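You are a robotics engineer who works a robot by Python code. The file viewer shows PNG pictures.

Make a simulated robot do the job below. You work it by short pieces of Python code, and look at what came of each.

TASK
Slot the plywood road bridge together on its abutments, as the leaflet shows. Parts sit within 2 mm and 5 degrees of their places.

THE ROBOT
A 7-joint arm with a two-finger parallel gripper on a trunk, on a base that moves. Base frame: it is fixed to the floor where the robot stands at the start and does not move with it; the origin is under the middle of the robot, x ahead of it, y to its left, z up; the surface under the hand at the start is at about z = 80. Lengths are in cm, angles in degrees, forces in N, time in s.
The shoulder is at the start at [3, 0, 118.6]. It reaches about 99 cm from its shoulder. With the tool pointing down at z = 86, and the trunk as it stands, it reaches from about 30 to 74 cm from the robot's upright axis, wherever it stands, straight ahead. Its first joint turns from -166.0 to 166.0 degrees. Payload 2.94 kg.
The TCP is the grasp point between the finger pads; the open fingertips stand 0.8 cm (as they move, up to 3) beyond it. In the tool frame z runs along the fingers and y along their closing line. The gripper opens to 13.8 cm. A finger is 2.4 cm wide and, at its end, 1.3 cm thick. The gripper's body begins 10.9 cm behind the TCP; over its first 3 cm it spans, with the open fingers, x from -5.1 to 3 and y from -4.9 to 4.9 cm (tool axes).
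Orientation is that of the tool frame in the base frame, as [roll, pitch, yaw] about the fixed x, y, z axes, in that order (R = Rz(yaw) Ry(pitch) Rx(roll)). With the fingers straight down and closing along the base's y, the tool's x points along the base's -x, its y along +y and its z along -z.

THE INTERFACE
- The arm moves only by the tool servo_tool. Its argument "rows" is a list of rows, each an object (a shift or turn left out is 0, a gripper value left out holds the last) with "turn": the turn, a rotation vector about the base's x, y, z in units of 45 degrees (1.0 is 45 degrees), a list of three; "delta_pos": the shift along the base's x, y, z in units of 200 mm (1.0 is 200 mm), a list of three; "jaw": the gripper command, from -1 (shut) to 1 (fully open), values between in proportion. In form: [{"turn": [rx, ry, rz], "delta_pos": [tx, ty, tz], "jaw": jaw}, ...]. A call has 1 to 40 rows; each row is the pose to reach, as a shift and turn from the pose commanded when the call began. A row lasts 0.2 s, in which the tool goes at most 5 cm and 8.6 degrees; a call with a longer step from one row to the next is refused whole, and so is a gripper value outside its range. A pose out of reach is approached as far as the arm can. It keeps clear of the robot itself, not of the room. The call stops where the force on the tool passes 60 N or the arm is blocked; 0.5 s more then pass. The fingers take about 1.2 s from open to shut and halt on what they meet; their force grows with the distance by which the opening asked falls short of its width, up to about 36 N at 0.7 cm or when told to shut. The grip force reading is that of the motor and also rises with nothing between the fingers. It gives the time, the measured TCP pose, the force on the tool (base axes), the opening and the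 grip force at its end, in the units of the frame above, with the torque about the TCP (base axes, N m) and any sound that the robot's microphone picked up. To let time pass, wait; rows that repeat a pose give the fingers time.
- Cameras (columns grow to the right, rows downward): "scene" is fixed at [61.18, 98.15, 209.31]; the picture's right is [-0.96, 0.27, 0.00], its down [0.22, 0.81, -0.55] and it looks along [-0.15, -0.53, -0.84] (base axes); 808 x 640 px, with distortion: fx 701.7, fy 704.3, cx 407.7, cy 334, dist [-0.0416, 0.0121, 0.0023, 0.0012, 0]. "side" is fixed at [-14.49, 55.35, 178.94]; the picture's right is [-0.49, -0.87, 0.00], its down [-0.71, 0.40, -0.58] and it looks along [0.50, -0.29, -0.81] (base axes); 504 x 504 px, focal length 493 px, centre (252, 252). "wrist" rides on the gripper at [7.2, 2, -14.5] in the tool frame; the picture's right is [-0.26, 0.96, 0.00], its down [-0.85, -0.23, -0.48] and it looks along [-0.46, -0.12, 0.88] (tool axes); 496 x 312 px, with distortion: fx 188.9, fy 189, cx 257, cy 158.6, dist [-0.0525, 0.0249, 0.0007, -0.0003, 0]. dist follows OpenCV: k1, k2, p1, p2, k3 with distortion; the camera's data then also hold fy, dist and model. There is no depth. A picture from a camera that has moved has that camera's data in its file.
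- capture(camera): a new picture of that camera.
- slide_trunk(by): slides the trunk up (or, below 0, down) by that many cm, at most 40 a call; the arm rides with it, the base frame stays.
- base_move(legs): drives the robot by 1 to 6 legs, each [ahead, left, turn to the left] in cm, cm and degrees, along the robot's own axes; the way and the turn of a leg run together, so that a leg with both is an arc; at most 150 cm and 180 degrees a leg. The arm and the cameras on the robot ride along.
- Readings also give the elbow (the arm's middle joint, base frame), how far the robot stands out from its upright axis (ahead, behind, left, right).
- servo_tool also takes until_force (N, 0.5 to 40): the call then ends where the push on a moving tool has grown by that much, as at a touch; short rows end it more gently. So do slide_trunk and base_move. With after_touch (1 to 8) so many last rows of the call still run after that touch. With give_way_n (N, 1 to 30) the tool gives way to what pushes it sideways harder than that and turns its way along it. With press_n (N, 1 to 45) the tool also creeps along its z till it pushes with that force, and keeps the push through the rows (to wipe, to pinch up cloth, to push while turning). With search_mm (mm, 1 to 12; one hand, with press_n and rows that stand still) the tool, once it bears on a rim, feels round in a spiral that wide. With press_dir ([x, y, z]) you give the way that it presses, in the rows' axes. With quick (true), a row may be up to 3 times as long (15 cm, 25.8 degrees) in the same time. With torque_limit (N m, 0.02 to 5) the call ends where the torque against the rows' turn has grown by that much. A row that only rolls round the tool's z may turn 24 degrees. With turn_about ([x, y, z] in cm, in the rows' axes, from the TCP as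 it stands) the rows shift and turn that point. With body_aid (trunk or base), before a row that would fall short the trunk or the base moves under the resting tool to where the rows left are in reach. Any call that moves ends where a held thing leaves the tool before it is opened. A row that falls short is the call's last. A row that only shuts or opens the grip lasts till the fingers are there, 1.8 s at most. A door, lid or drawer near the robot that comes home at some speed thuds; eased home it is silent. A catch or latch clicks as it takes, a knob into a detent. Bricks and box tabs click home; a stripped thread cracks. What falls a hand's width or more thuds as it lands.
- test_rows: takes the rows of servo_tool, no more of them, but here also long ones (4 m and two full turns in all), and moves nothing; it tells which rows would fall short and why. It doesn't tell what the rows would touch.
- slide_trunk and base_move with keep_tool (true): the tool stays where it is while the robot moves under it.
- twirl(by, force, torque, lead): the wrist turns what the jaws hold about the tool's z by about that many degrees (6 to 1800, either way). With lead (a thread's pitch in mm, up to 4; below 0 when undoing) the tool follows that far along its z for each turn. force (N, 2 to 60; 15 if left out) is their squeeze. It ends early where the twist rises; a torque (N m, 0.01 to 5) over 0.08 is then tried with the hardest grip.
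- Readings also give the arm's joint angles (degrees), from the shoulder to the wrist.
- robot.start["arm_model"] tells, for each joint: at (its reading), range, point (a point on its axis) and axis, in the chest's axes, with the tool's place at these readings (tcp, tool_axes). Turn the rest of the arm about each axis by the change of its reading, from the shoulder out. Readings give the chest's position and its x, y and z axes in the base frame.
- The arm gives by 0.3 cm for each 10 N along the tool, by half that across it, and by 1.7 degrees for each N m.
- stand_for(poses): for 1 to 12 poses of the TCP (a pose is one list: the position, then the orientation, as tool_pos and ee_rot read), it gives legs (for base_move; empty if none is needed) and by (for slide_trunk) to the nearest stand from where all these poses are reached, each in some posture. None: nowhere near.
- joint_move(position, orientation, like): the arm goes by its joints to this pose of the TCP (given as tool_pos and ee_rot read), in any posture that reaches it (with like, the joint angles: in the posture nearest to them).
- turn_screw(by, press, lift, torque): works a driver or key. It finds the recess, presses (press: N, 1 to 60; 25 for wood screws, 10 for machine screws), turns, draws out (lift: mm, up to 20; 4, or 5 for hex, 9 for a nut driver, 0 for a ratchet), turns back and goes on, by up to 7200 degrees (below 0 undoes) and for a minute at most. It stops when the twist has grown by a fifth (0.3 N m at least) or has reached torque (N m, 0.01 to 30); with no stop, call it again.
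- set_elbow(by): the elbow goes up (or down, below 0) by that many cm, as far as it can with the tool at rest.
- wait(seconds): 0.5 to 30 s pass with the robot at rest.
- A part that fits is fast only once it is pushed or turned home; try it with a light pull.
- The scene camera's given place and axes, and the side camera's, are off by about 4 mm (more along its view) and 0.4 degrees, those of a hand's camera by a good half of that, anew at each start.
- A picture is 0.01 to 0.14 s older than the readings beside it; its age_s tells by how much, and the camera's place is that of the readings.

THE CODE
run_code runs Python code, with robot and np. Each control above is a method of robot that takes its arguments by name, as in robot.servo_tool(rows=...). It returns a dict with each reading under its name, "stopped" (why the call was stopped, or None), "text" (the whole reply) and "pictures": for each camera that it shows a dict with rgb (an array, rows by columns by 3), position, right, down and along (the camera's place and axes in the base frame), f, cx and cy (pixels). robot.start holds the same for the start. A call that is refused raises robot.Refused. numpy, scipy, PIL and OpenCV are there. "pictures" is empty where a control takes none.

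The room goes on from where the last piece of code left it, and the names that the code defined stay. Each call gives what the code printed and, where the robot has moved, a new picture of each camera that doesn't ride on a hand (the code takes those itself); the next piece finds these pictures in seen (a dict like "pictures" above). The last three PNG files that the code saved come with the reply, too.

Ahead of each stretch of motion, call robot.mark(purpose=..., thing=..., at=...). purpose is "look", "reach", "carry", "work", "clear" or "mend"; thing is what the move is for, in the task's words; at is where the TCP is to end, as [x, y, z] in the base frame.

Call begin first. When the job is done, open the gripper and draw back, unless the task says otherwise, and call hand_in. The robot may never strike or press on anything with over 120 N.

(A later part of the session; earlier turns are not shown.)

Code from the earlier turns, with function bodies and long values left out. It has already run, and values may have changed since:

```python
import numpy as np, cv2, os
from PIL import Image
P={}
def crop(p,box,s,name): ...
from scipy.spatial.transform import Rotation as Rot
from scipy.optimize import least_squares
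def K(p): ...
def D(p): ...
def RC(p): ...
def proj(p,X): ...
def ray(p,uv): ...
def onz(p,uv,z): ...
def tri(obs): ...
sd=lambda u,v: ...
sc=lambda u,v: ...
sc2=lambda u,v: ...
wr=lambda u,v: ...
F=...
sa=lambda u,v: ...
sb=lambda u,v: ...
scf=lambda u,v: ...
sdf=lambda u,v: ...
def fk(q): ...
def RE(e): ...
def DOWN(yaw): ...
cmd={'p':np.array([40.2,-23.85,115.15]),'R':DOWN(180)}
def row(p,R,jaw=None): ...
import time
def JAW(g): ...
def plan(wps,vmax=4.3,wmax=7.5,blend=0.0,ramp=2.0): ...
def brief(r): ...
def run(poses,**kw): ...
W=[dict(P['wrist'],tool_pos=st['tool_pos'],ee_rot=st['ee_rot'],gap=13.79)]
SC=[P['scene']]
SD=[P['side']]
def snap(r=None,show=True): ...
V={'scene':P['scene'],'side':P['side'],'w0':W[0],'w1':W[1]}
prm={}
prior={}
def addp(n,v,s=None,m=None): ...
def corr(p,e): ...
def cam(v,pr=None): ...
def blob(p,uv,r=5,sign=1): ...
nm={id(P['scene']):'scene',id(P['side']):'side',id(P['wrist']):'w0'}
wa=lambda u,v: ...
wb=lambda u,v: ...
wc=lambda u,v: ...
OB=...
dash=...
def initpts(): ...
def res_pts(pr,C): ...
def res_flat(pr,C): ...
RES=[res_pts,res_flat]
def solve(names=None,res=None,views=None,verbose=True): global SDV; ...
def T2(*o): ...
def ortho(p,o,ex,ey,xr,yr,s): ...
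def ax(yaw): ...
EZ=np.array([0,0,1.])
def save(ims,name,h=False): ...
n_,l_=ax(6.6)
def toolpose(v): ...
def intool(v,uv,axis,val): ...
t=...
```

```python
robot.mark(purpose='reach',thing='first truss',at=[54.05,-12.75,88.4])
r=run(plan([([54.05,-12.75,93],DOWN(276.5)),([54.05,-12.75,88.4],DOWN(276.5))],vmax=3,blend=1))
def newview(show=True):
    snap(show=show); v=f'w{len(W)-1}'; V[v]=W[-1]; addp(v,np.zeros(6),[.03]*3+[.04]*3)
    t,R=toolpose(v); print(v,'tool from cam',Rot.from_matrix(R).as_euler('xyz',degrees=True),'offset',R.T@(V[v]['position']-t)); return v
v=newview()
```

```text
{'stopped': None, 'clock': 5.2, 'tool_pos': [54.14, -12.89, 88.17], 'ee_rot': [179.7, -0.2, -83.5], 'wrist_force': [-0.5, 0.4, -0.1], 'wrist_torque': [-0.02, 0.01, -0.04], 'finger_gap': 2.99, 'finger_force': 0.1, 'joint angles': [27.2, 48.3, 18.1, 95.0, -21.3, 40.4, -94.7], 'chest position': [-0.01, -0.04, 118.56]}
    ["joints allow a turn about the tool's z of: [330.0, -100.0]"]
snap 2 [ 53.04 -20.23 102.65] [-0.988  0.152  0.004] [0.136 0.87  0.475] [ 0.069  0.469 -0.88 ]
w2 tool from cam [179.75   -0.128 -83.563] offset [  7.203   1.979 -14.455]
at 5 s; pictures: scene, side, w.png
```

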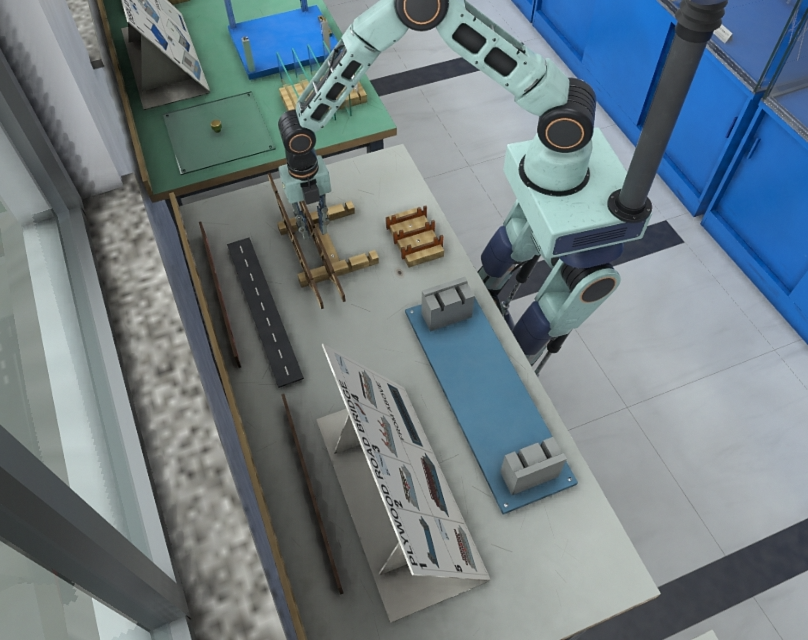

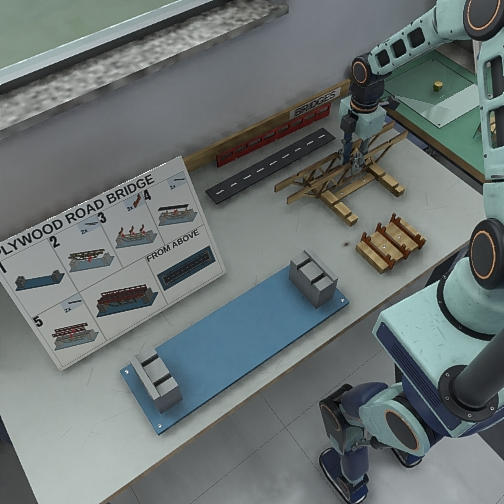

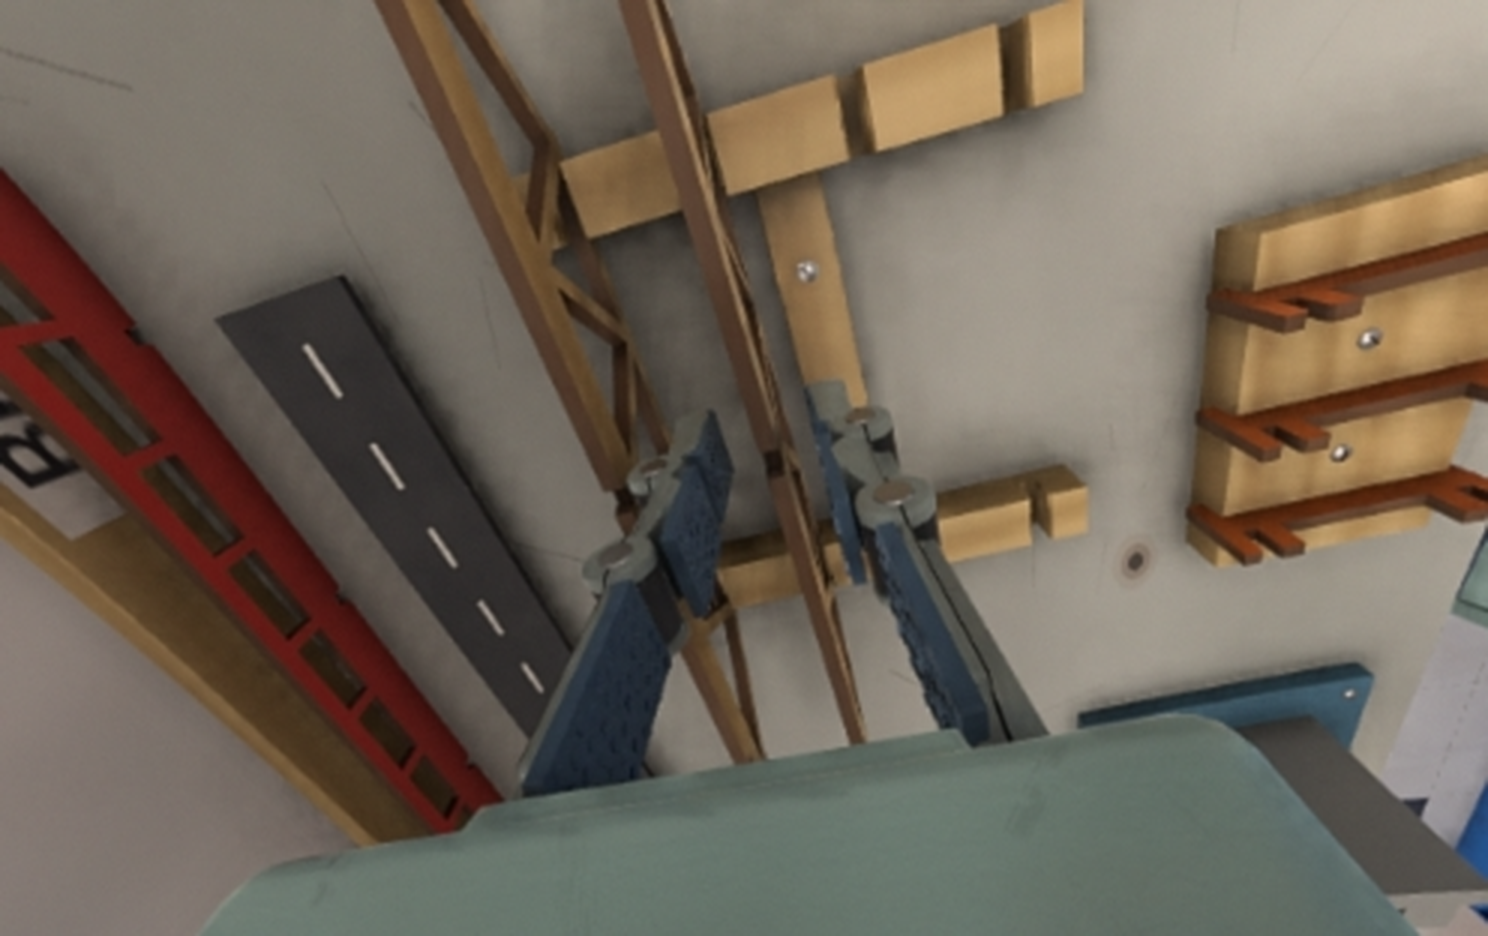

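```python
def addblobs(v,names):
    for k in names:
        uv=proj(cam(v),prm[k])[0]
        b=blob(V[v],uv,13 if k.startswith('dash') else 5,1 if k.startswith('dash') else -1)
        print(k,b-uv); OB.append((k,v,b,.25))
def tiles(v,names,r=10,s=10,name='t.png'):
    ims=[]
    for k in names:
        uv=proj(cam(v),prm[k] if isinstance(k,str) else k)[0]
        g=(np.arange(2*r*s)+.5)/s-r
        mx,my=np.meshgrid(uv[0]+g-.5,uv[1]+g-.5)
        im=cv2.remap(V[v]['rgb'],mx.astype('f4'),my.astype('f4'),cv2.INTER_CUBIC)
        c=r*s
        for a,b in [((c,0),(c,c-50)),((c,c+50),(c,2*c)),((0,c),(c-50,c)),((c+50,c),(2*c,c))]: cv2.line(im,a,b,(0,255,0),1)
        ims.append(im)
    return np.concatenate(ims,1)
def screw(v,k,rad=.36):
    # centre of a screw head: best fitting rim (circle on its plane) in an orthographic patch
    p=cam(v); X=prm[k].copy(); s=50; g=(np.arange(100)+.5)/s-1
    XX=X+g[None,:,None]*np.array([1,0,0])+g[:,None,None]*np.array([0,1,0])
    uv=(proj(p,XX.reshape(-1,3))-.5).reshape(100,100,2).astype('f4')
    im=cv2.remap(p['rgb'],uv[...,0],uv[...,1],cv2.INTER_CUBIC).astype(float)
    ch=np.abs(im[...,0]-im[...,2]); rr=np.hypot(g[None],g[:,None]); bg=np.median(ch[(rr>.6)&(rr<.85)])
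    w=np.clip(bg*.75-ch,0,bg*.4)*(rr<.75)
    c=(XX*w[...,None]).sum((0,1))/w.sum(); return proj(p,c)[0]
def dashc(v,k):
    p=cam(v); X=prm[k].copy(); n,l=ax(7.55); gx=np.linspace(-.7,.7,57); gy=np.linspace(-1.9,1.9,153)
    XX=X+gx[None,:,None]*n+gy[:,None,None]*l
    uv=(proj(p,XX.reshape(-1,3))-.5).reshape(153,57,2).astype('f4')
    im=cv2.remap(p['rgb'],uv[...,0],uv[...,1],cv2.INTER_CUBIC).astype(float).mean(2)
    bg=np.percentile(im,30); pk=np.percentile(im,97); w=np.clip((im-bg)/(pk-bg)-.25,0,.45)
    return proj(p,(XX*w[...,None]).sum((0,1))/w.sum())[0]
def addfeat(v,names):
    for k in names:
        OB[:]=[o for o in OB if not(o[0]==k and o[1]==v)]
        if k.startswith('dash'): b=dashc(v,k);s=.15
        elif k=='stain': b=blob(V[v],proj(cam(v),prm[k])[0],4,-1);s=.15
        else: b=screw(v,k);s=.25
        OB.append((k,v,b,s))
for it in range(2):
    for v in ['scene','side','w0','w1']:
        addfeat(v,[o[0] for o in OB if o[1]==v and o[0][:3] in('das','scr','ps ')])
    addfeat('w2',['dash0','dash1','dash2','dash3','dash4','stain','scr1','scr2','scr4','ps near-y'])
    solve()
def report(names=None,th=2):
    for n in names or [k for k in prm if k in V or k in('wrist','wpp')]: print(n,prm[n],SDV.get(n))
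    for n,v,uv,s in OB:
        e=proj(cam(v),prm[n] if isinstance(n,str) else n(prm))[0]-uv
        if np.abs(e).max()>th*s: print('  ',n,v,e)
report(); print(prm['stain'],SDV['stain'])
print('N mid notch',*T2(('w1',wa(821,955)),('w2',np.array([773,463])/3),('side',sd(967,466)[1])))
n_,l_=ax(6.5)
save([ortho(cam(v),[54.07,-12.75,87.7],l_,-n_,(-15,15),(-1.5,1.5),50) for v in ['w1','w2']],'a.png')
save([ortho(cam(v),[54.07,-12.75,87.7],l_,-n_,(-4,4),(-2,2),120) for v in ['w1','w2']],'b.png')
```

```text
rms 0.3943691060582047 245
rms 0.39992538717935605 245
scene [-0.231  0.124 -0.804  0.     0.275  0.012] [0.296 0.273 0.372 0.09  0.101 0.146]
side [-0.191  0.235 -0.7    0.164  0.132  0.056] [0.257 0.23  0.303 0.1   0.108 0.137]
wrist [-0.103 -0.29  -0.227  0.086 -0.177  0.087] [0.074 0.124 0.204 0.083 0.092 0.12 ]
w0 [ 0.    -0.003 -0.001 -0.003  0.     0.004] [0.03  0.03  0.029 0.039 0.038 0.035]
w1 [ 0.018 -0.017  0.044 -0.005 -0.016  0.007] [0.026 0.025 0.024 0.035 0.034 0.031]
wpp [0.14  0.294] [0.207 0.224]
w2 [-0.021  0.014 -0.046  0.011  0.01  -0.008] [0.026 0.026 0.026 0.037 0.035 0.032]
[36.985 -0.464 79.696] [0.053 0.054 0.244]
N mid notch [ 54.139 -12.839  87.351] [ 0.2 -0.1  0.1 -0.2 -0.1 -0.1]
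at 5 s; pictures: a.png, b.png
```

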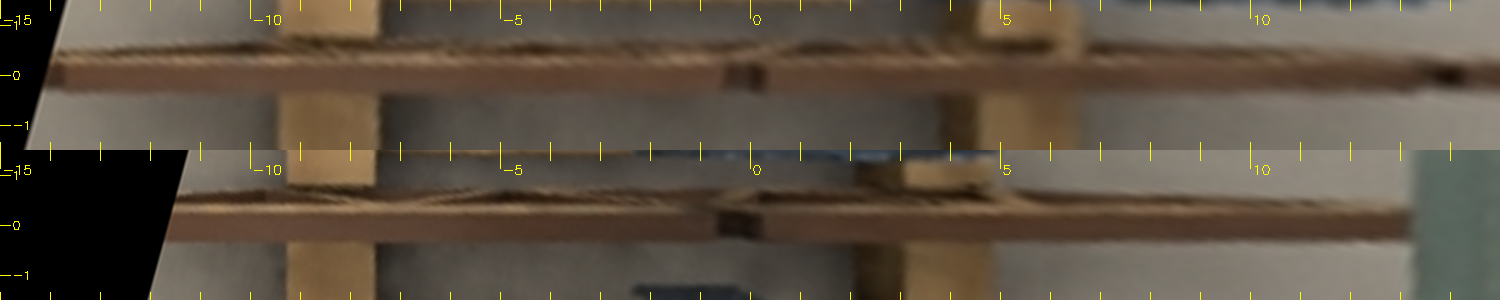

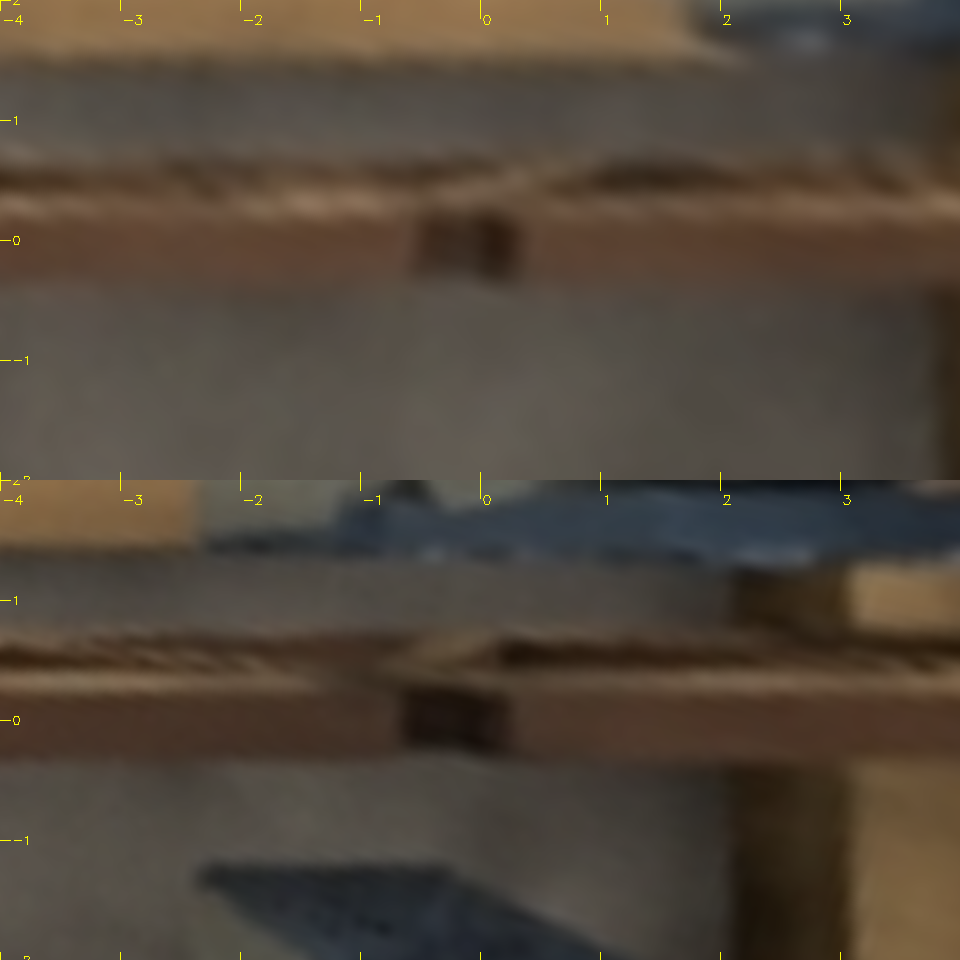

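```python
r=run([(cmd['p'],cmd['R'],-1.0)])
v=newview()
crop(V[v],(190,90,330,250),7,'a.png')
```

```text
{'stopped': None, 'clock': 6.0, 'tool_pos': [54.13, -12.89, 88.16], 'ee_rot': [179.7, -0.2, -83.4], 'wrist_force': [0.4, 0.5, -0.8], 'wrist_torque': [0.02, 0.02, -0.01], 'finger_gap': 0.56, 'finger_force': 35.5, 'joint angles': [27.2, 48.3, 18.1, 95.0, -21.3, 40.4, -94.7], 'chest position': [-0.01, -0.04, 118.56]}
    ['mean force: [0.0, -0.32, -0.31]', "joints allow a turn about the tool's z of: [330.0, -100.0]"]
snap 3 [ 53.04 -20.23 102.64] [-0.988  0.152  0.004] [0.136 0.87  0.474] [ 0.069  0.469 -0.88 ]
w3 tool from cam [179.735  -0.132 -83.553] offset [  7.205   1.974 -14.454]
at 6 s; pictures: scene, side, w.png, a.png
```

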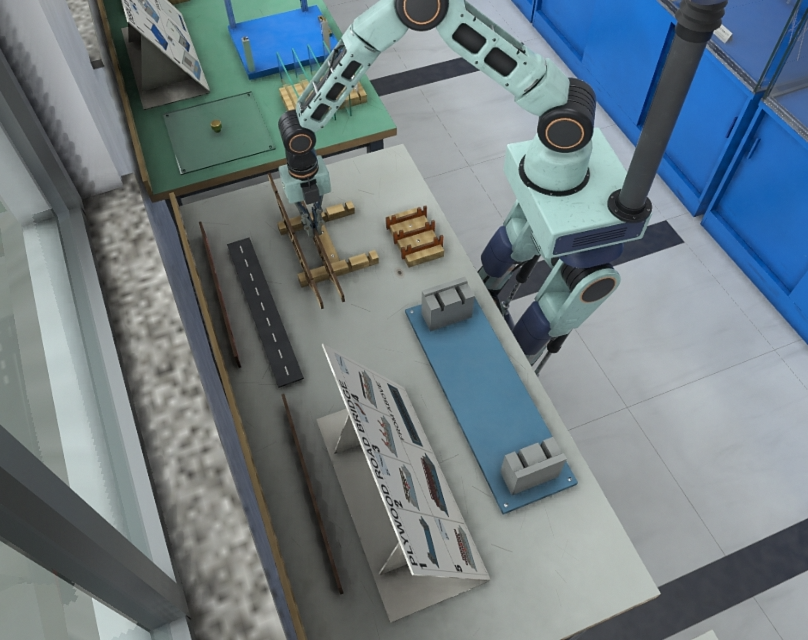

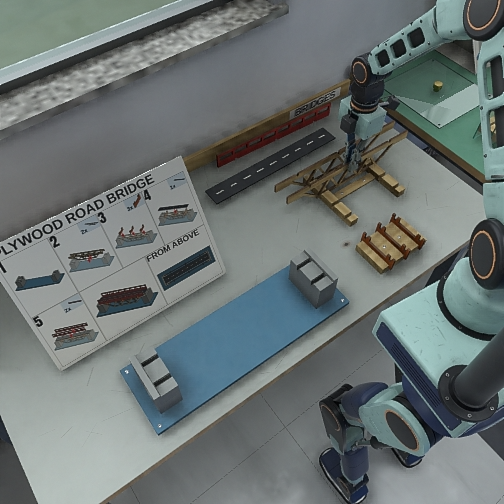

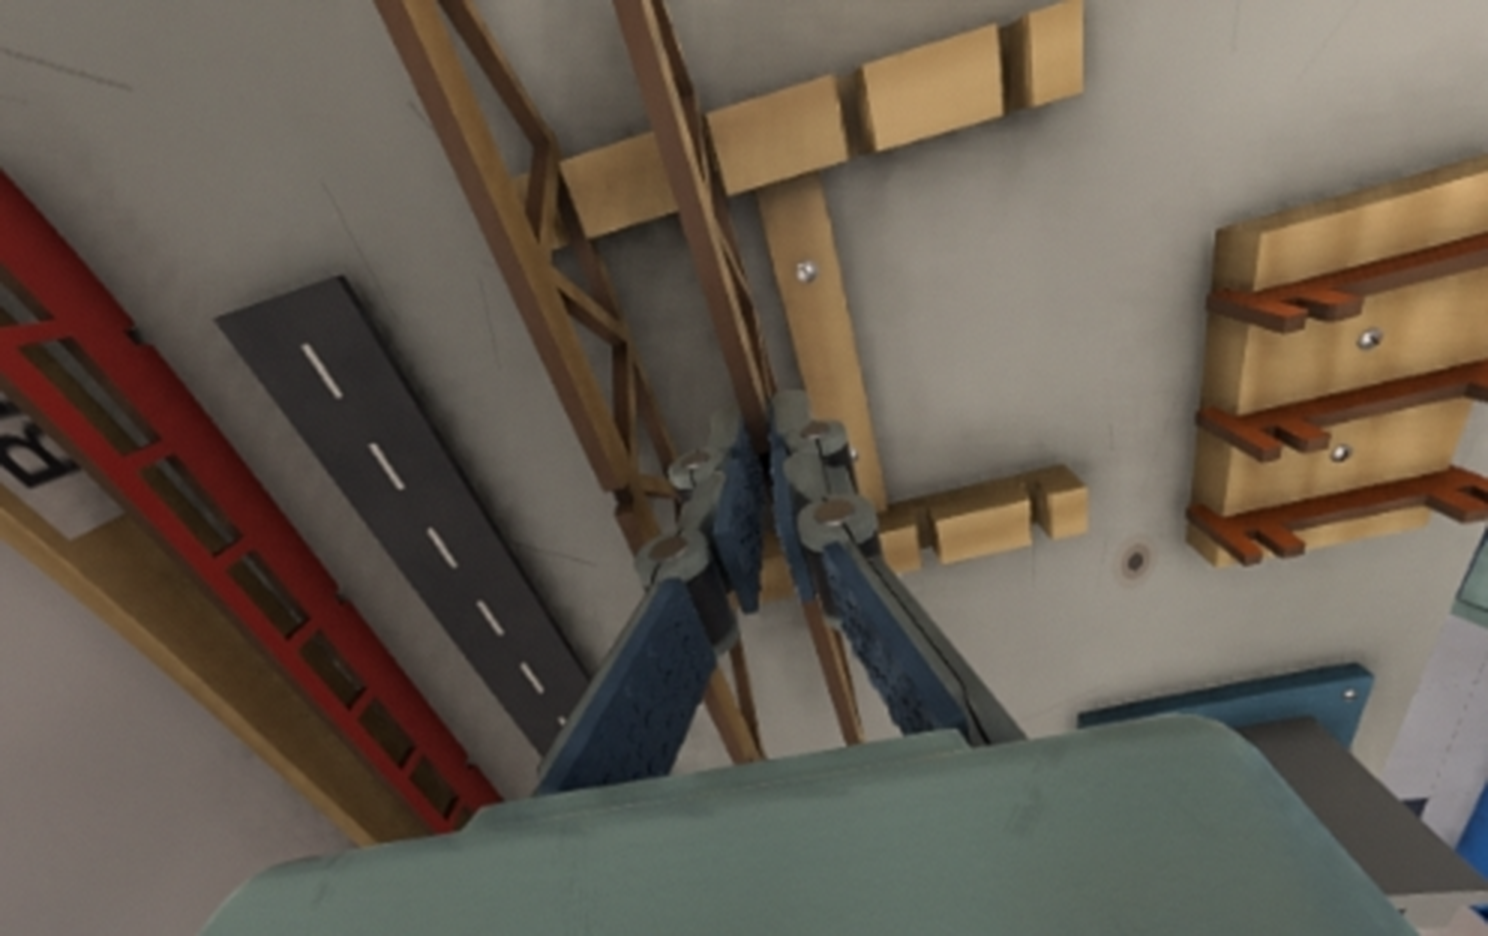

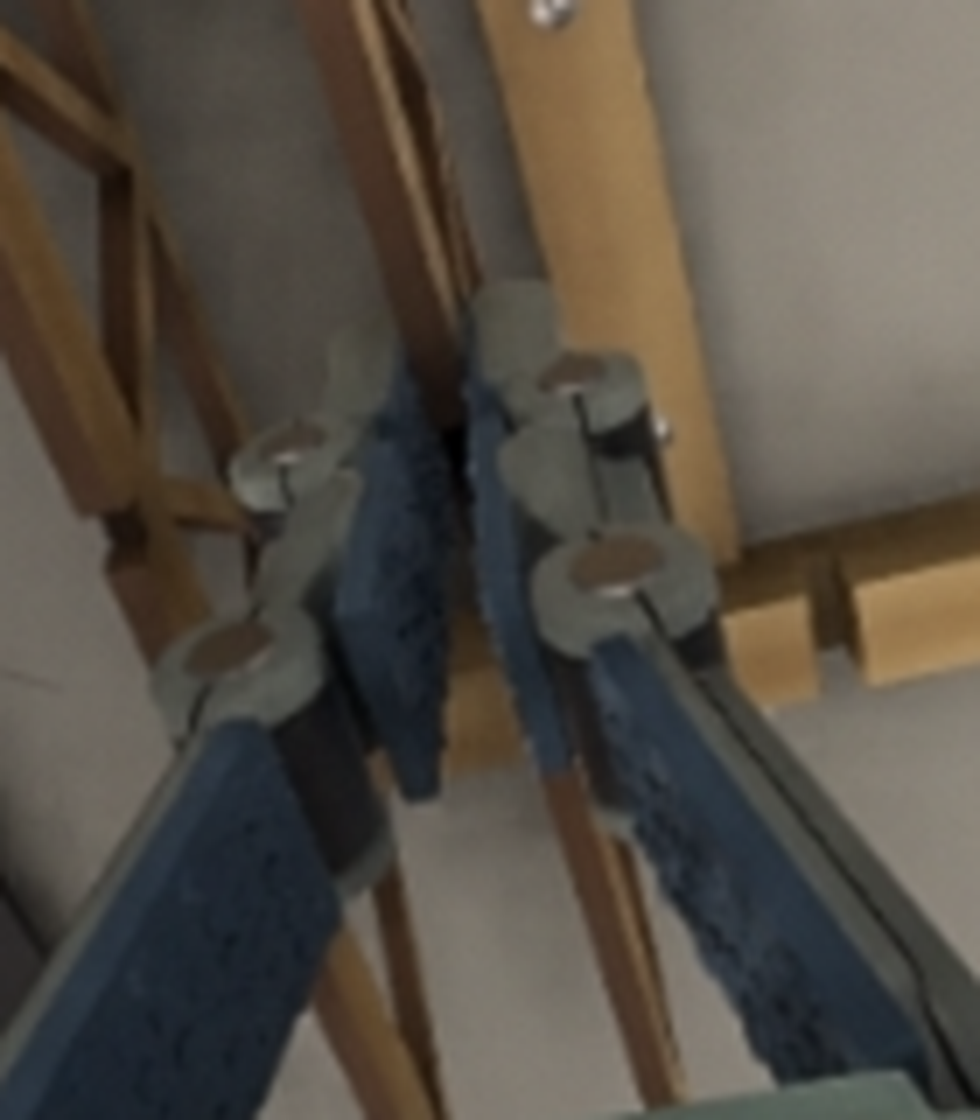

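```python
V.pop('w3');prm.pop('w3');prior.pop('w3')
robot.mark(purpose='carry',thing='first truss',at=[30.55,34.95,90.2])
R0=DOWN(276.5)
r=run(plan([([54.05,-12.75,95],R0),([45,-1,99.5],R0),([34,13,99.5],R0),([32.2,20.5,99.5],R0)],vmax=4,blend=0.9,ramp=3))
v=newview()
```

```text
{'stopped': None, 'clock': 9.3, 'tool_pos': [32.21, 20.53, 99.39], 'ee_rot': [180.0, -0.2, -83.6], 'wrist_force': [-0.1, -0.9, -0.7], 'wrist_torque': [0.0, 0.01, 0.02], 'finger_gap': 0.56, 'finger_force': 35.1, 'joint angles': [-5.3, 16.5, 33.0, 129.3, -14.9, 37.7, -47.3], 'chest position': [-0.01, -0.04, 118.56]}
    ["joints allow a turn about the tool's z of: [240.0, -170.0]"]
snap 4 [ 31.09  13.27 114.06] [-0.988  0.153 -0.001] [0.135 0.871 0.473] [ 0.073  0.467 -0.881]
w4 tool from cam [179.958  -0.316 -83.624] offset [  7.172   1.93  -14.629]
at 9 s; pictures: scene, side, w.png
```

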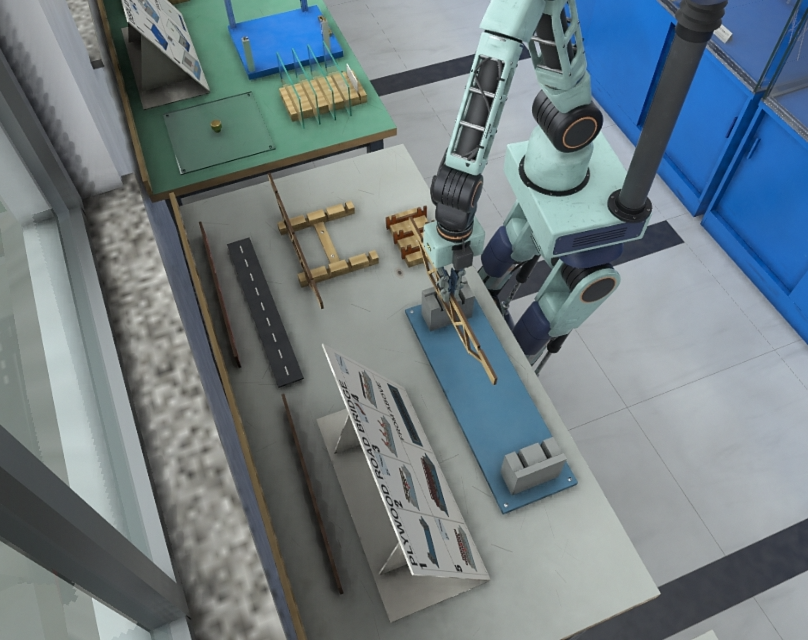

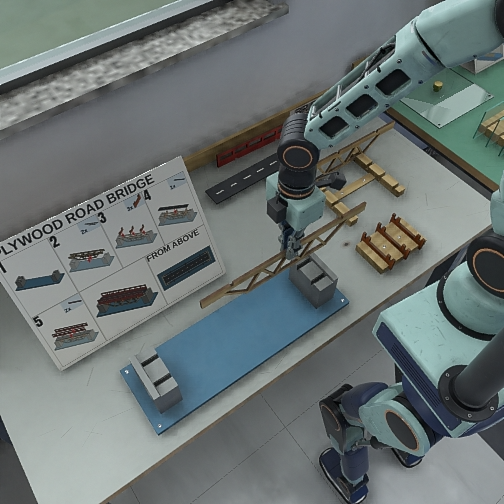

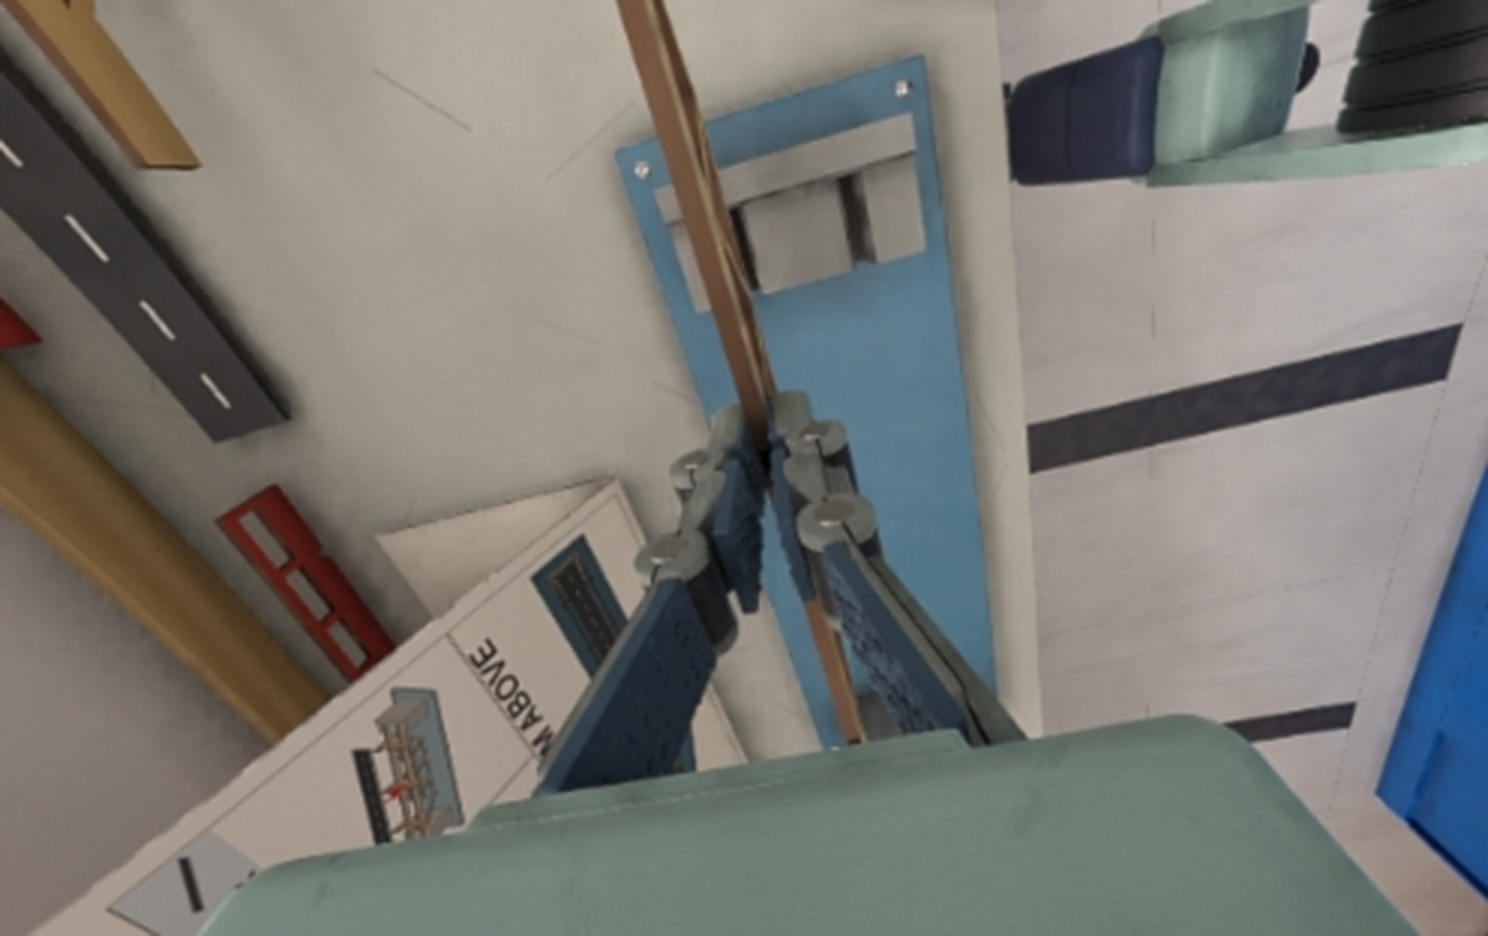

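```python
OFF0=np.array([7.15,1.98,-14.56])
def setprior(v):
    t,R=toolpose(v); d=(t+R@OFF0-V[v]['position'])/2
    dr=(RE(V[v]['ee_rot'])*Rot.from_matrix(R).inv()).as_rotvec(degrees=True)*.4
    Rc=RC(V[v]); prior[v]=(np.r_[Rc@d,-Rc@dr],np.array([.04]*3+[.05]*3))
for v in ['w0','w1','w2','w4']: setprior(v)
V['scene4']=SC[4];V['side4']=SD[4]
addfeat('w4',['dash6','dash7','dash8','ps far-y','ps near-y'])
solve(); report()
ED={}
def detect(v,A,B,r=2.0,step=7,ming=6):
    p=cam(v); a,b=proj(p,[A,B]); n=max(1,int(round(np.linalg.norm(b-a)/step))); img=V[v]['rgb'].astype('f4'); out=[]
    d=np.arange(-r-1.5,r+1.51,.125)
    for i in range(n):
        ts=(i+(np.arange(9)+.5)/9)/n; uv=proj(p,A+ts[:,None]*(B-A)); tg=uv[-1]-uv[0]; tg/=np.linalg.norm(tg); nr=np.array([-tg[1],tg[0]])
        S=(uv[:,None]+d[None,:,None]*nr-.5).astype('f4')
        if S.min()<1 or S[...,0].max()>img.shape[1]-2 or S[...,1].max()>img.shape[0]-2: continue
        pr=cv2.remap(img,S[...,0],S[...,1],cv2.INTER_CUBIC).mean(0); g=np.linalg.norm(pr[8:]-pr[:-8],axis=1); dd=d[4:-4]
        ok=np.abs(dd)<=r; j=np.argmax(g*ok)
        if g[j]<ming or abs(dd[j])>r-.1: continue
        w=np.clip(g-.6*g[j],0,None)*(np.abs(dd-dd[j])<=1.0); o=(w*dd).sum()/w.sum()
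        out.append((ts[4],*(uv[4]+o*nr),*nr))
    return np.array(out)
def adde(name,v,fn,r=2.0,s=.25,step=7):
    A,B=fn(prm); m=detect(v,np.array(A),np.array(B),r,step); ED[(name,v)]=dict(fn=fn,m=m,s=s,r=r,step=step)
def redetect(sel=lambda k:True):
    for (n,v),e in list(ED.items()):
        if sel((n,v)): adde(n,v,e['fn'],min(e['r'],1.5),e['s'],e['step'])
def eres(e,pr,c):
    A,B=e['fn'](pr); m=e['m']; return ((proj(c,A+m[:,:1]*(B-A))-m[:,1:3])*m[:,3:5]).sum(1)
ESEL=[lambda k:True]
def res_edges(pr,C):
    out=[]
    for v in C:
        es=[e for k,e in ED.items() if k[1]==v and len(e['m']) and ESEL[0](k)]
        if not es: continue
        X=[];w=[]
        for e in es:
            A,B=e['fn'](pr); m=e['m']; X.append(A+m[:,:1]*(B-A)); w.append(np.full(len(m),e['s']*np.sqrt(max(1,len(m)/3))))
        m=np.concatenate([e['m'] for e in es])
        out.append(((proj(C[v],np.concatenate(X))-m[:,1:3])*m[:,3:5]).sum(1)/np.concatenate(w))
    return np.concatenate(out)
def frame(b):
    a=np.radians(b[2]);c,s=np.cos(a),np.sin(a)
    return lambda x,y,z:np.array([b[0]+c*x-s*y,b[1]+s*x+c*y,z])
ps=[prm[k] for k in ['ps far+y','ps near+y','ps far-y','ps near-y']]; c=np.mean(ps,0); d=ps[0]+ps[1]-ps[2]-ps[3]
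addp('B',[c[0],c[1],np.degrees(np.arctan2(-d[0],d[1]))]); print(prm['B'],c)
BK='pw pl pz aw yi yw yo az wz sc sw'.split()
addp('Bd',[8,25,80.7,5,17.4,21.15,22.6,88.7,89.4,2.5,.45])
def BF(e1,e2):
    code=compile(f'(f({e1}),f({e2}))','','eval')
    return lambda pr:eval(code,dict(zip(BK,pr['Bd']),f=frame(pr['B'])))
def overlay(v,box,s,segs=(),sel=lambda k:True,pts=True):
    im=np.array(Image.fromarray(V[v]['rgb']).crop(box).resize((int((box[2]-box[0])*s),int((box[3]-box[1])*s)),Image.BICUBIC)); c=cam(v)
    tf=lambda uv:np.round(((uv-box[:2])*s-.5)*16).astype(np.int32)
    for A,B in segs:
        A=np.array(A);B=np.array(B); cv2.polylines(im,[tf(proj(c,A+np.linspace(0,1,12)[:,None]*(B-A)))],False,(0,255,0),1,cv2.LINE_AA,4)
    if pts:
      for k,e in ED.items():
        if k[1]==v and len(e['m']) and sel(k):
            for uv in tf(e['m'][:,1:3]): cv2.circle(im,tuple(map(int,uv)),32,(255,0,255),-1,cv2.LINE_AA,4)
    return im
def basesegs():
    L=[('pw,-pl,pz','pw,pl,pz'),('-pw,-pl,pz','-pw,pl,pz')]
    for s in '+-':
        L+=[(f'pw,{s}pl,pz',f'-pw,{s}pl,pz'),(f'aw,{s}yi,az',f'-aw,{s}yi,az'),(f'aw,{s}yw,wz',f'-aw,{s}yw,wz'),(f'aw,{s}yo,wz',f'-aw,{s}yo,wz')]
        for x in ['aw','-aw','sc+sw','sc-sw','-sc+sw','-sc-sw']: L.append((f'{x},{s}yi,az',f'{x},{s}yw,az'))
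        for x in ['aw','-aw']: L.append((f'{x},{s}yo,wz',f'{x},{s}yw,wz'))
    return [BF(*l)(prm) for l in L]
def showbase():
    sg=basesegs()
    save([overlay('w4',(195,10,325,115),10,sg)],'a.png')
    save([overlay('side',(115,340,190,440),9,sg),overlay('side',(280,235,355,335),9,sg)],'b.png',True)
    save([overlay('scene',(492,425,582,520),8,sg),overlay('scene',(400,265,490,360),8,sg)],'c.png',True)
showbase()
```

```text
rms 0.378923474892293 261
scene [-0.243 -0.109 -0.001 -0.007  0.302 -0.056] [0.27  0.261 0.285 0.088 0.097 0.103]
side [-0.074  0.109 -0.134  0.114  0.116  0.007] [0.225 0.221 0.243 0.094 0.099 0.097]
wrist [-0.012 -0.219 -0.256  0.115 -0.114  0.087] [0.065 0.122 0.204 0.08  0.07  0.076]
w0 [ 0.    -0.05   0.016  0.005 -0.031 -0.009] [0.04  0.039 0.037 0.047 0.046 0.041]
w1 [-0.002 -0.04   0.055  0.039 -0.042  0.009] [0.033 0.032 0.028 0.042 0.041 0.035]
wpp [0.107 0.357] [0.204 0.214]
w2 [-0.033  0.067 -0.108 -0.01  -0.002 -0.002] [0.033 0.032 0.028 0.045 0.041 0.036]
w4 [ 0.047  0.     0.051  0.065 -0.032  0.013] [0.038 0.037 0.036 0.048 0.044 0.042]
[28.061 34.648  6.451] [28.061 34.648 81.162]
at 9 s; pictures: a.png, b.png, c.png
```

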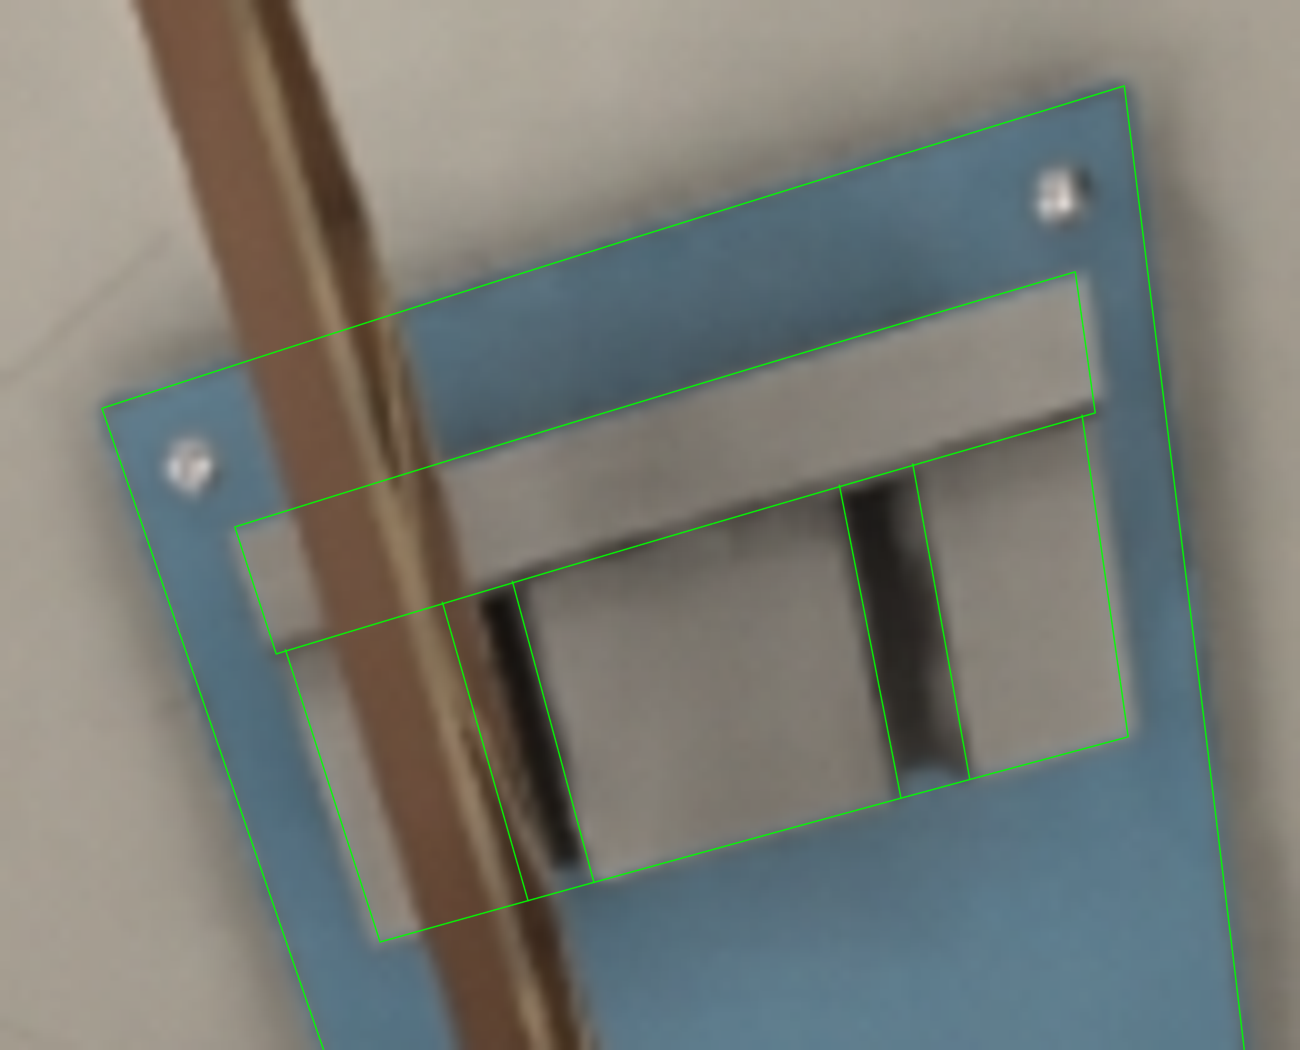

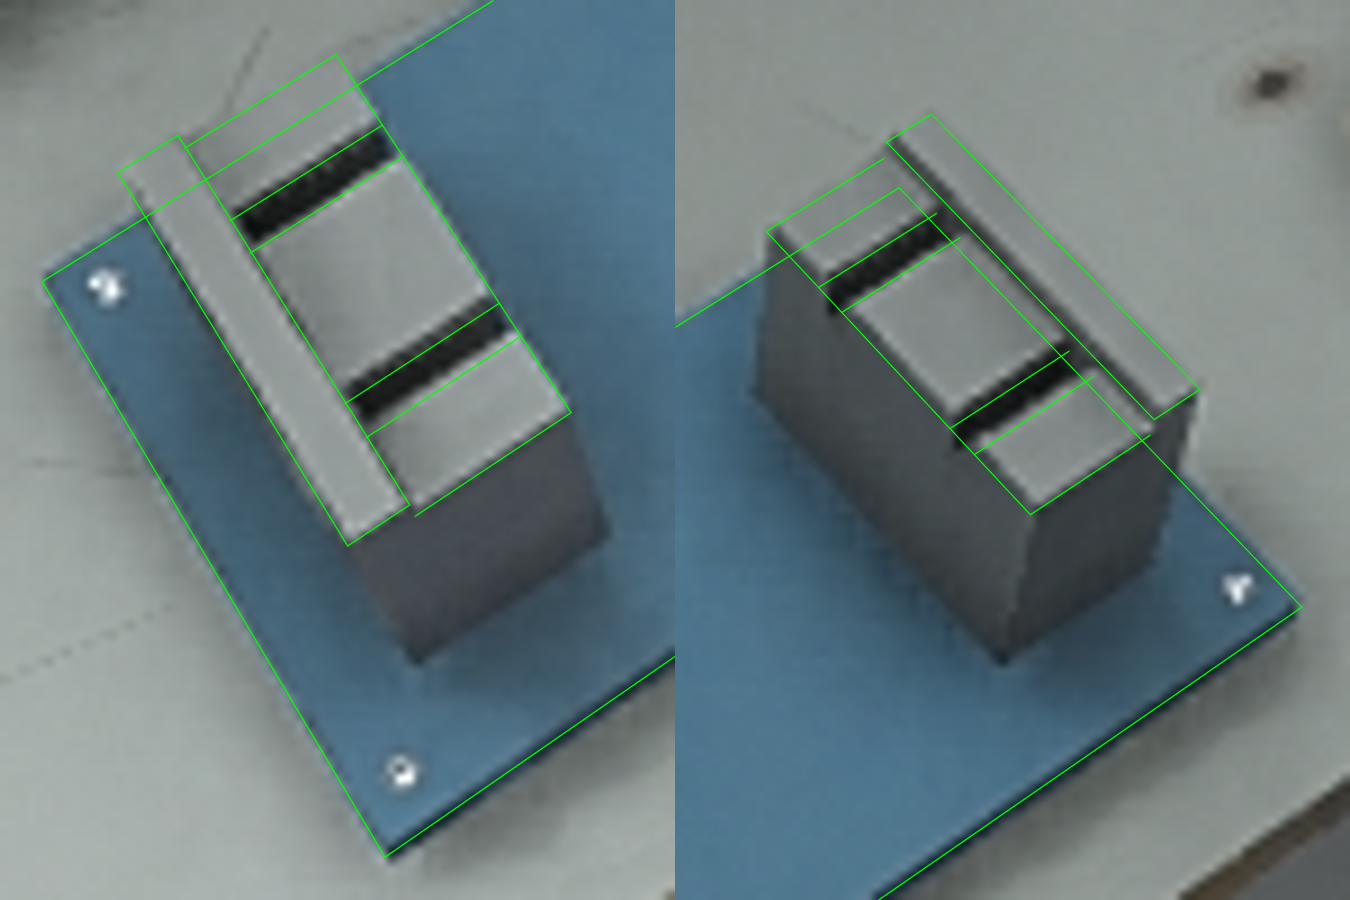

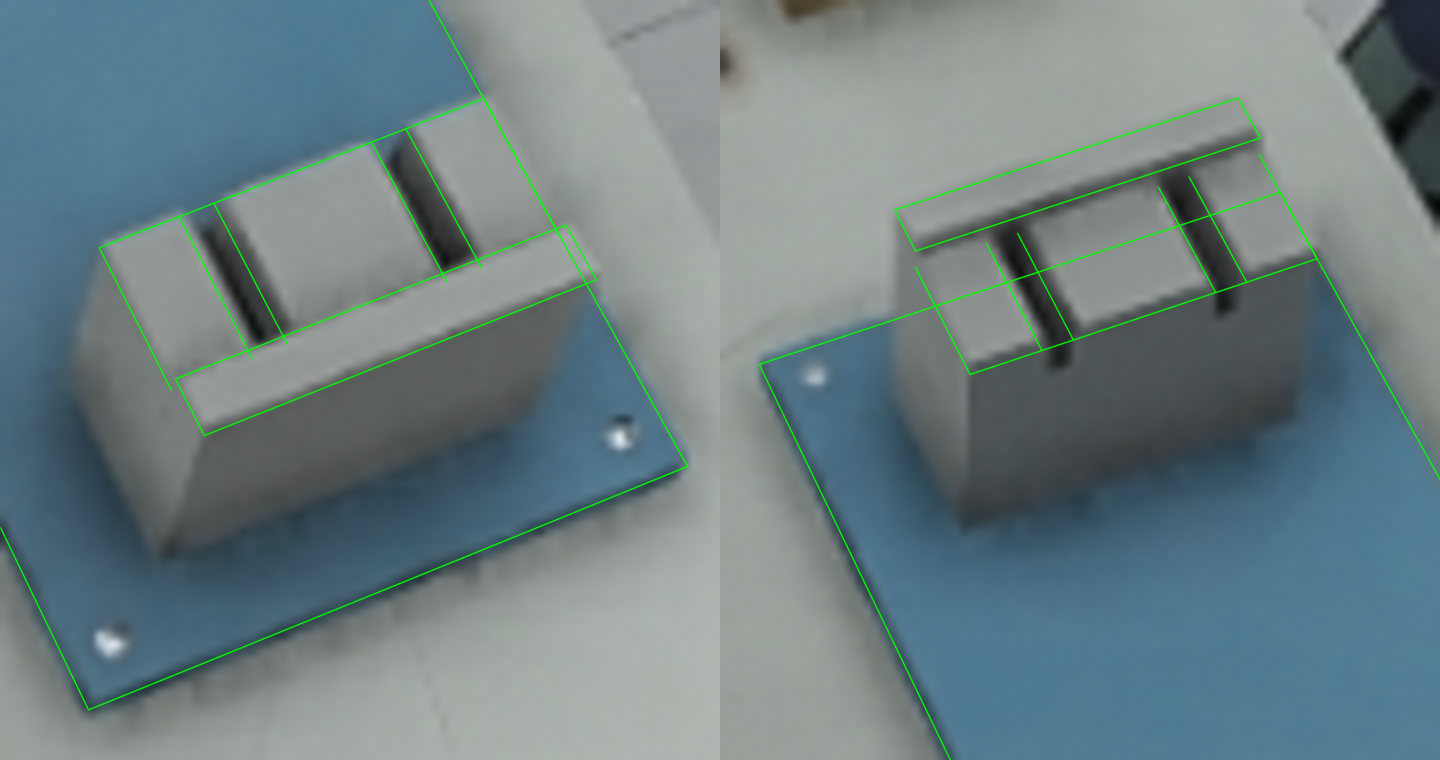

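```python
addp('tz',[80.0])
def be(v,lst,r=1.8,s=.25):
    for e in lst: adde('B:'+e[0]+'|'+e[1],v,BF(*e),r,s)
def slots(s,xs,a='yi+.7',b='yw-.7'): return [(f'{x},{s}({a}),az',f'{x},{s}({b}),az') for x in xs]
be('w4',[('pw,-24.5,pz','pw,-11,pz'),('-pw,-24.5,pz','-pw,15,pz'),('3,-pl,pz','-7.5,-pl,pz'),('7.7,-pl,pz','6,-pl,pz'),('pw,6,pz','pw,20,pz'),
 ('2,-yo,wz','-4.7,-yo,wz'),('1.8,-yi,az','-1.8,-yi,az'),('-3.2,-yi,az','-4.8,-yi,az'),('-2.15,-yw,wz','-2.6,-yw,wz'),('1.5,-yw,wz','-1.5,-yw,wz')]+slots('-',['aw','-aw','-sc+sw'],'yi+.3','yw-.3'))
be('w1',[('4.5,-yo,wz','-4.5,-yo,wz'),('-aw,-yo,82','-aw,-yo,89'),('aw,-yo,82','aw,-yo,89'),('pw,-24,pz','pw,-19,pz'),('-pw,-24,pz','-pw,-19,pz')])
be('side',[('pw,-13,pz','pw,14,pz'),('7.5,pl,pz','-7.5,pl,pz'),('4,yo,wz','-4.7,yo,wz'),('1.7,yi,az','-1.7,yi,az'),('-3.3,yi,az','-4.8,yi,az'),('1.7,-yi,az','-1.7,-yi,az'),('-3.3,-yi,az','-4.8,-yi,az'),('3.3,-yi,az','4.8,-yi,az'),('4.5,-yw,wz','-4.5,-yw,wz'),('-4,-pl,pz','-7.5,-pl,pz')]+slots('+',['-aw'])+slots('-',['-aw']))
be('scene',[('-pw,-14,pz','-pw,13,pz'),('4.6,yo,wz','-4.6,yo,wz'),('1.7,yi,az','-1.7,yi,az'),('-3.3,yi,az','-4.6,yi,az'),('3.3,yi,az','4.7,yi,az'),('1.7,-yi,az','-1.7,-yi,az'),('-3.3,-yi,az','-4.8,-yi,az'),('3.3,-yi,az','4.8,-yi,az'),('4.5,-yw,wz','-4.5,-yw,wz'),('7.6,-pl,pz','4.5,-pl,pz')])
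MTC=RC(W[0])@DOWN(180).as_matrix()
def tool(v,pr=None):
    pr=pr or prm; c=corr(V[v],pr[v]); R=RC(c).T@MTC; return c['position']-R@OFF0,R
T2P=np.array([[0,-1,0],[-1,0,0],[0,0,-1.]])
def held(v,h,pr=None):
    pr=pr or prm; t,R=tool(v,pr); R=R@T2P; e=pr[h]
    return t+R@e[:3],R@Rot.from_rotvec(e[3:],degrees=True).as_matrix()
def HF(v,h,a,b):
    def fn(pr):
        t,R=held(v,h,pr); return t+R@np.array(a,float),t+R@np.array(b,float)
    return fn
addp('H1',[0,0,-.5,0,0,0],[.02,.5,.5,1,.5,.3])
RES=[res_pts,res_flat,res_edges]
prm.pop('tz')
t=time.time();solve(); redetect(); solve();print(time.time()-t)
report(); print(prm['B'],SDV['B'],dict(zip(BK,prm['Bd'].round(2))),prm['stain'])
def tsegs(v,h):
    L=[]
    for x in(.3,-.3): L+=[((x,-21,0),(x,21,0)),((x,21,0),(x,21,-2.2)),((x,-21,0),(x,-21,-2.2)),((x,21,-2.2),(x,16,-2.2)),((x,-21,-2.2),(x,-16,-2.2)),((x,-10.5,-6.8),(x,10.5,-6.8))]
    for y in (-21,21,-14.45,-13.55,13.55,14.45,-.45,.45): L.append(((.3,y,0),(-.3,y,0)))
    return [HF(v,h,*l)(prm) for l in L]
sg=tsegs('w4','H1')
save([overlay('w4',(190,0,310,255),5,sg)],'a.png')
save([overlay('side4',(192,190,377,320),8,sg)],'b.png')
save([overlay('scene4',(400,205,510,395),7,sg)],'c.png')
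```

```text
rms 0.4710762221157574 461
rms 0.4344715799592709 468
4.575183391571045
scene [-0.301 -0.189 -0.058  0.031  0.274 -0.012] [0.253 0.242 0.269 0.081 0.09  0.085]
side [-0.16   0.089 -0.19   0.146  0.085  0.041] [0.178 0.182 0.231 0.068 0.079 0.084]
wrist [-0.013 -0.236 -0.22   0.108 -0.134  0.103] [0.06  0.118 0.2   0.072 0.061 0.071]
w0 [-0.    -0.052  0.019  0.002 -0.029 -0.007] [0.04  0.039 0.037 0.047 0.045 0.04 ]
w1 [ 0.001 -0.041  0.059  0.037 -0.033  0.019] [0.033 0.031 0.027 0.042 0.04  0.034]
wpp [0.133 0.314] [0.189 0.209]
w2 [-0.036  0.065 -0.105 -0.01  -0.002 -0.001] [0.033 0.032 0.027 0.045 0.041 0.036]
w4 [ 0.048  0.004  0.041  0.069 -0.044  0.   ] [0.037 0.037 0.034 0.046 0.042 0.039]
[28.028 34.651  6.498] [0.075 0.073 0.094] {'pw': np.float64(8.09), 'pl': np.float64(25.07), 'pz': np.float64(80.84), 'aw': np.float64(5.03), 'yi': np.float64(17.46), 'yw': np.float64(21.28), 'yo': np.float64(22.55), 'az': np.float64(89.12), 'wz': np.float64(89.72), 'sc': np.float64(53255.7), 'sw': np.float64(53253.75)} [37.026 -0.505 79.908]
at 9 s; pictures: a.png, b.png, c.png
```

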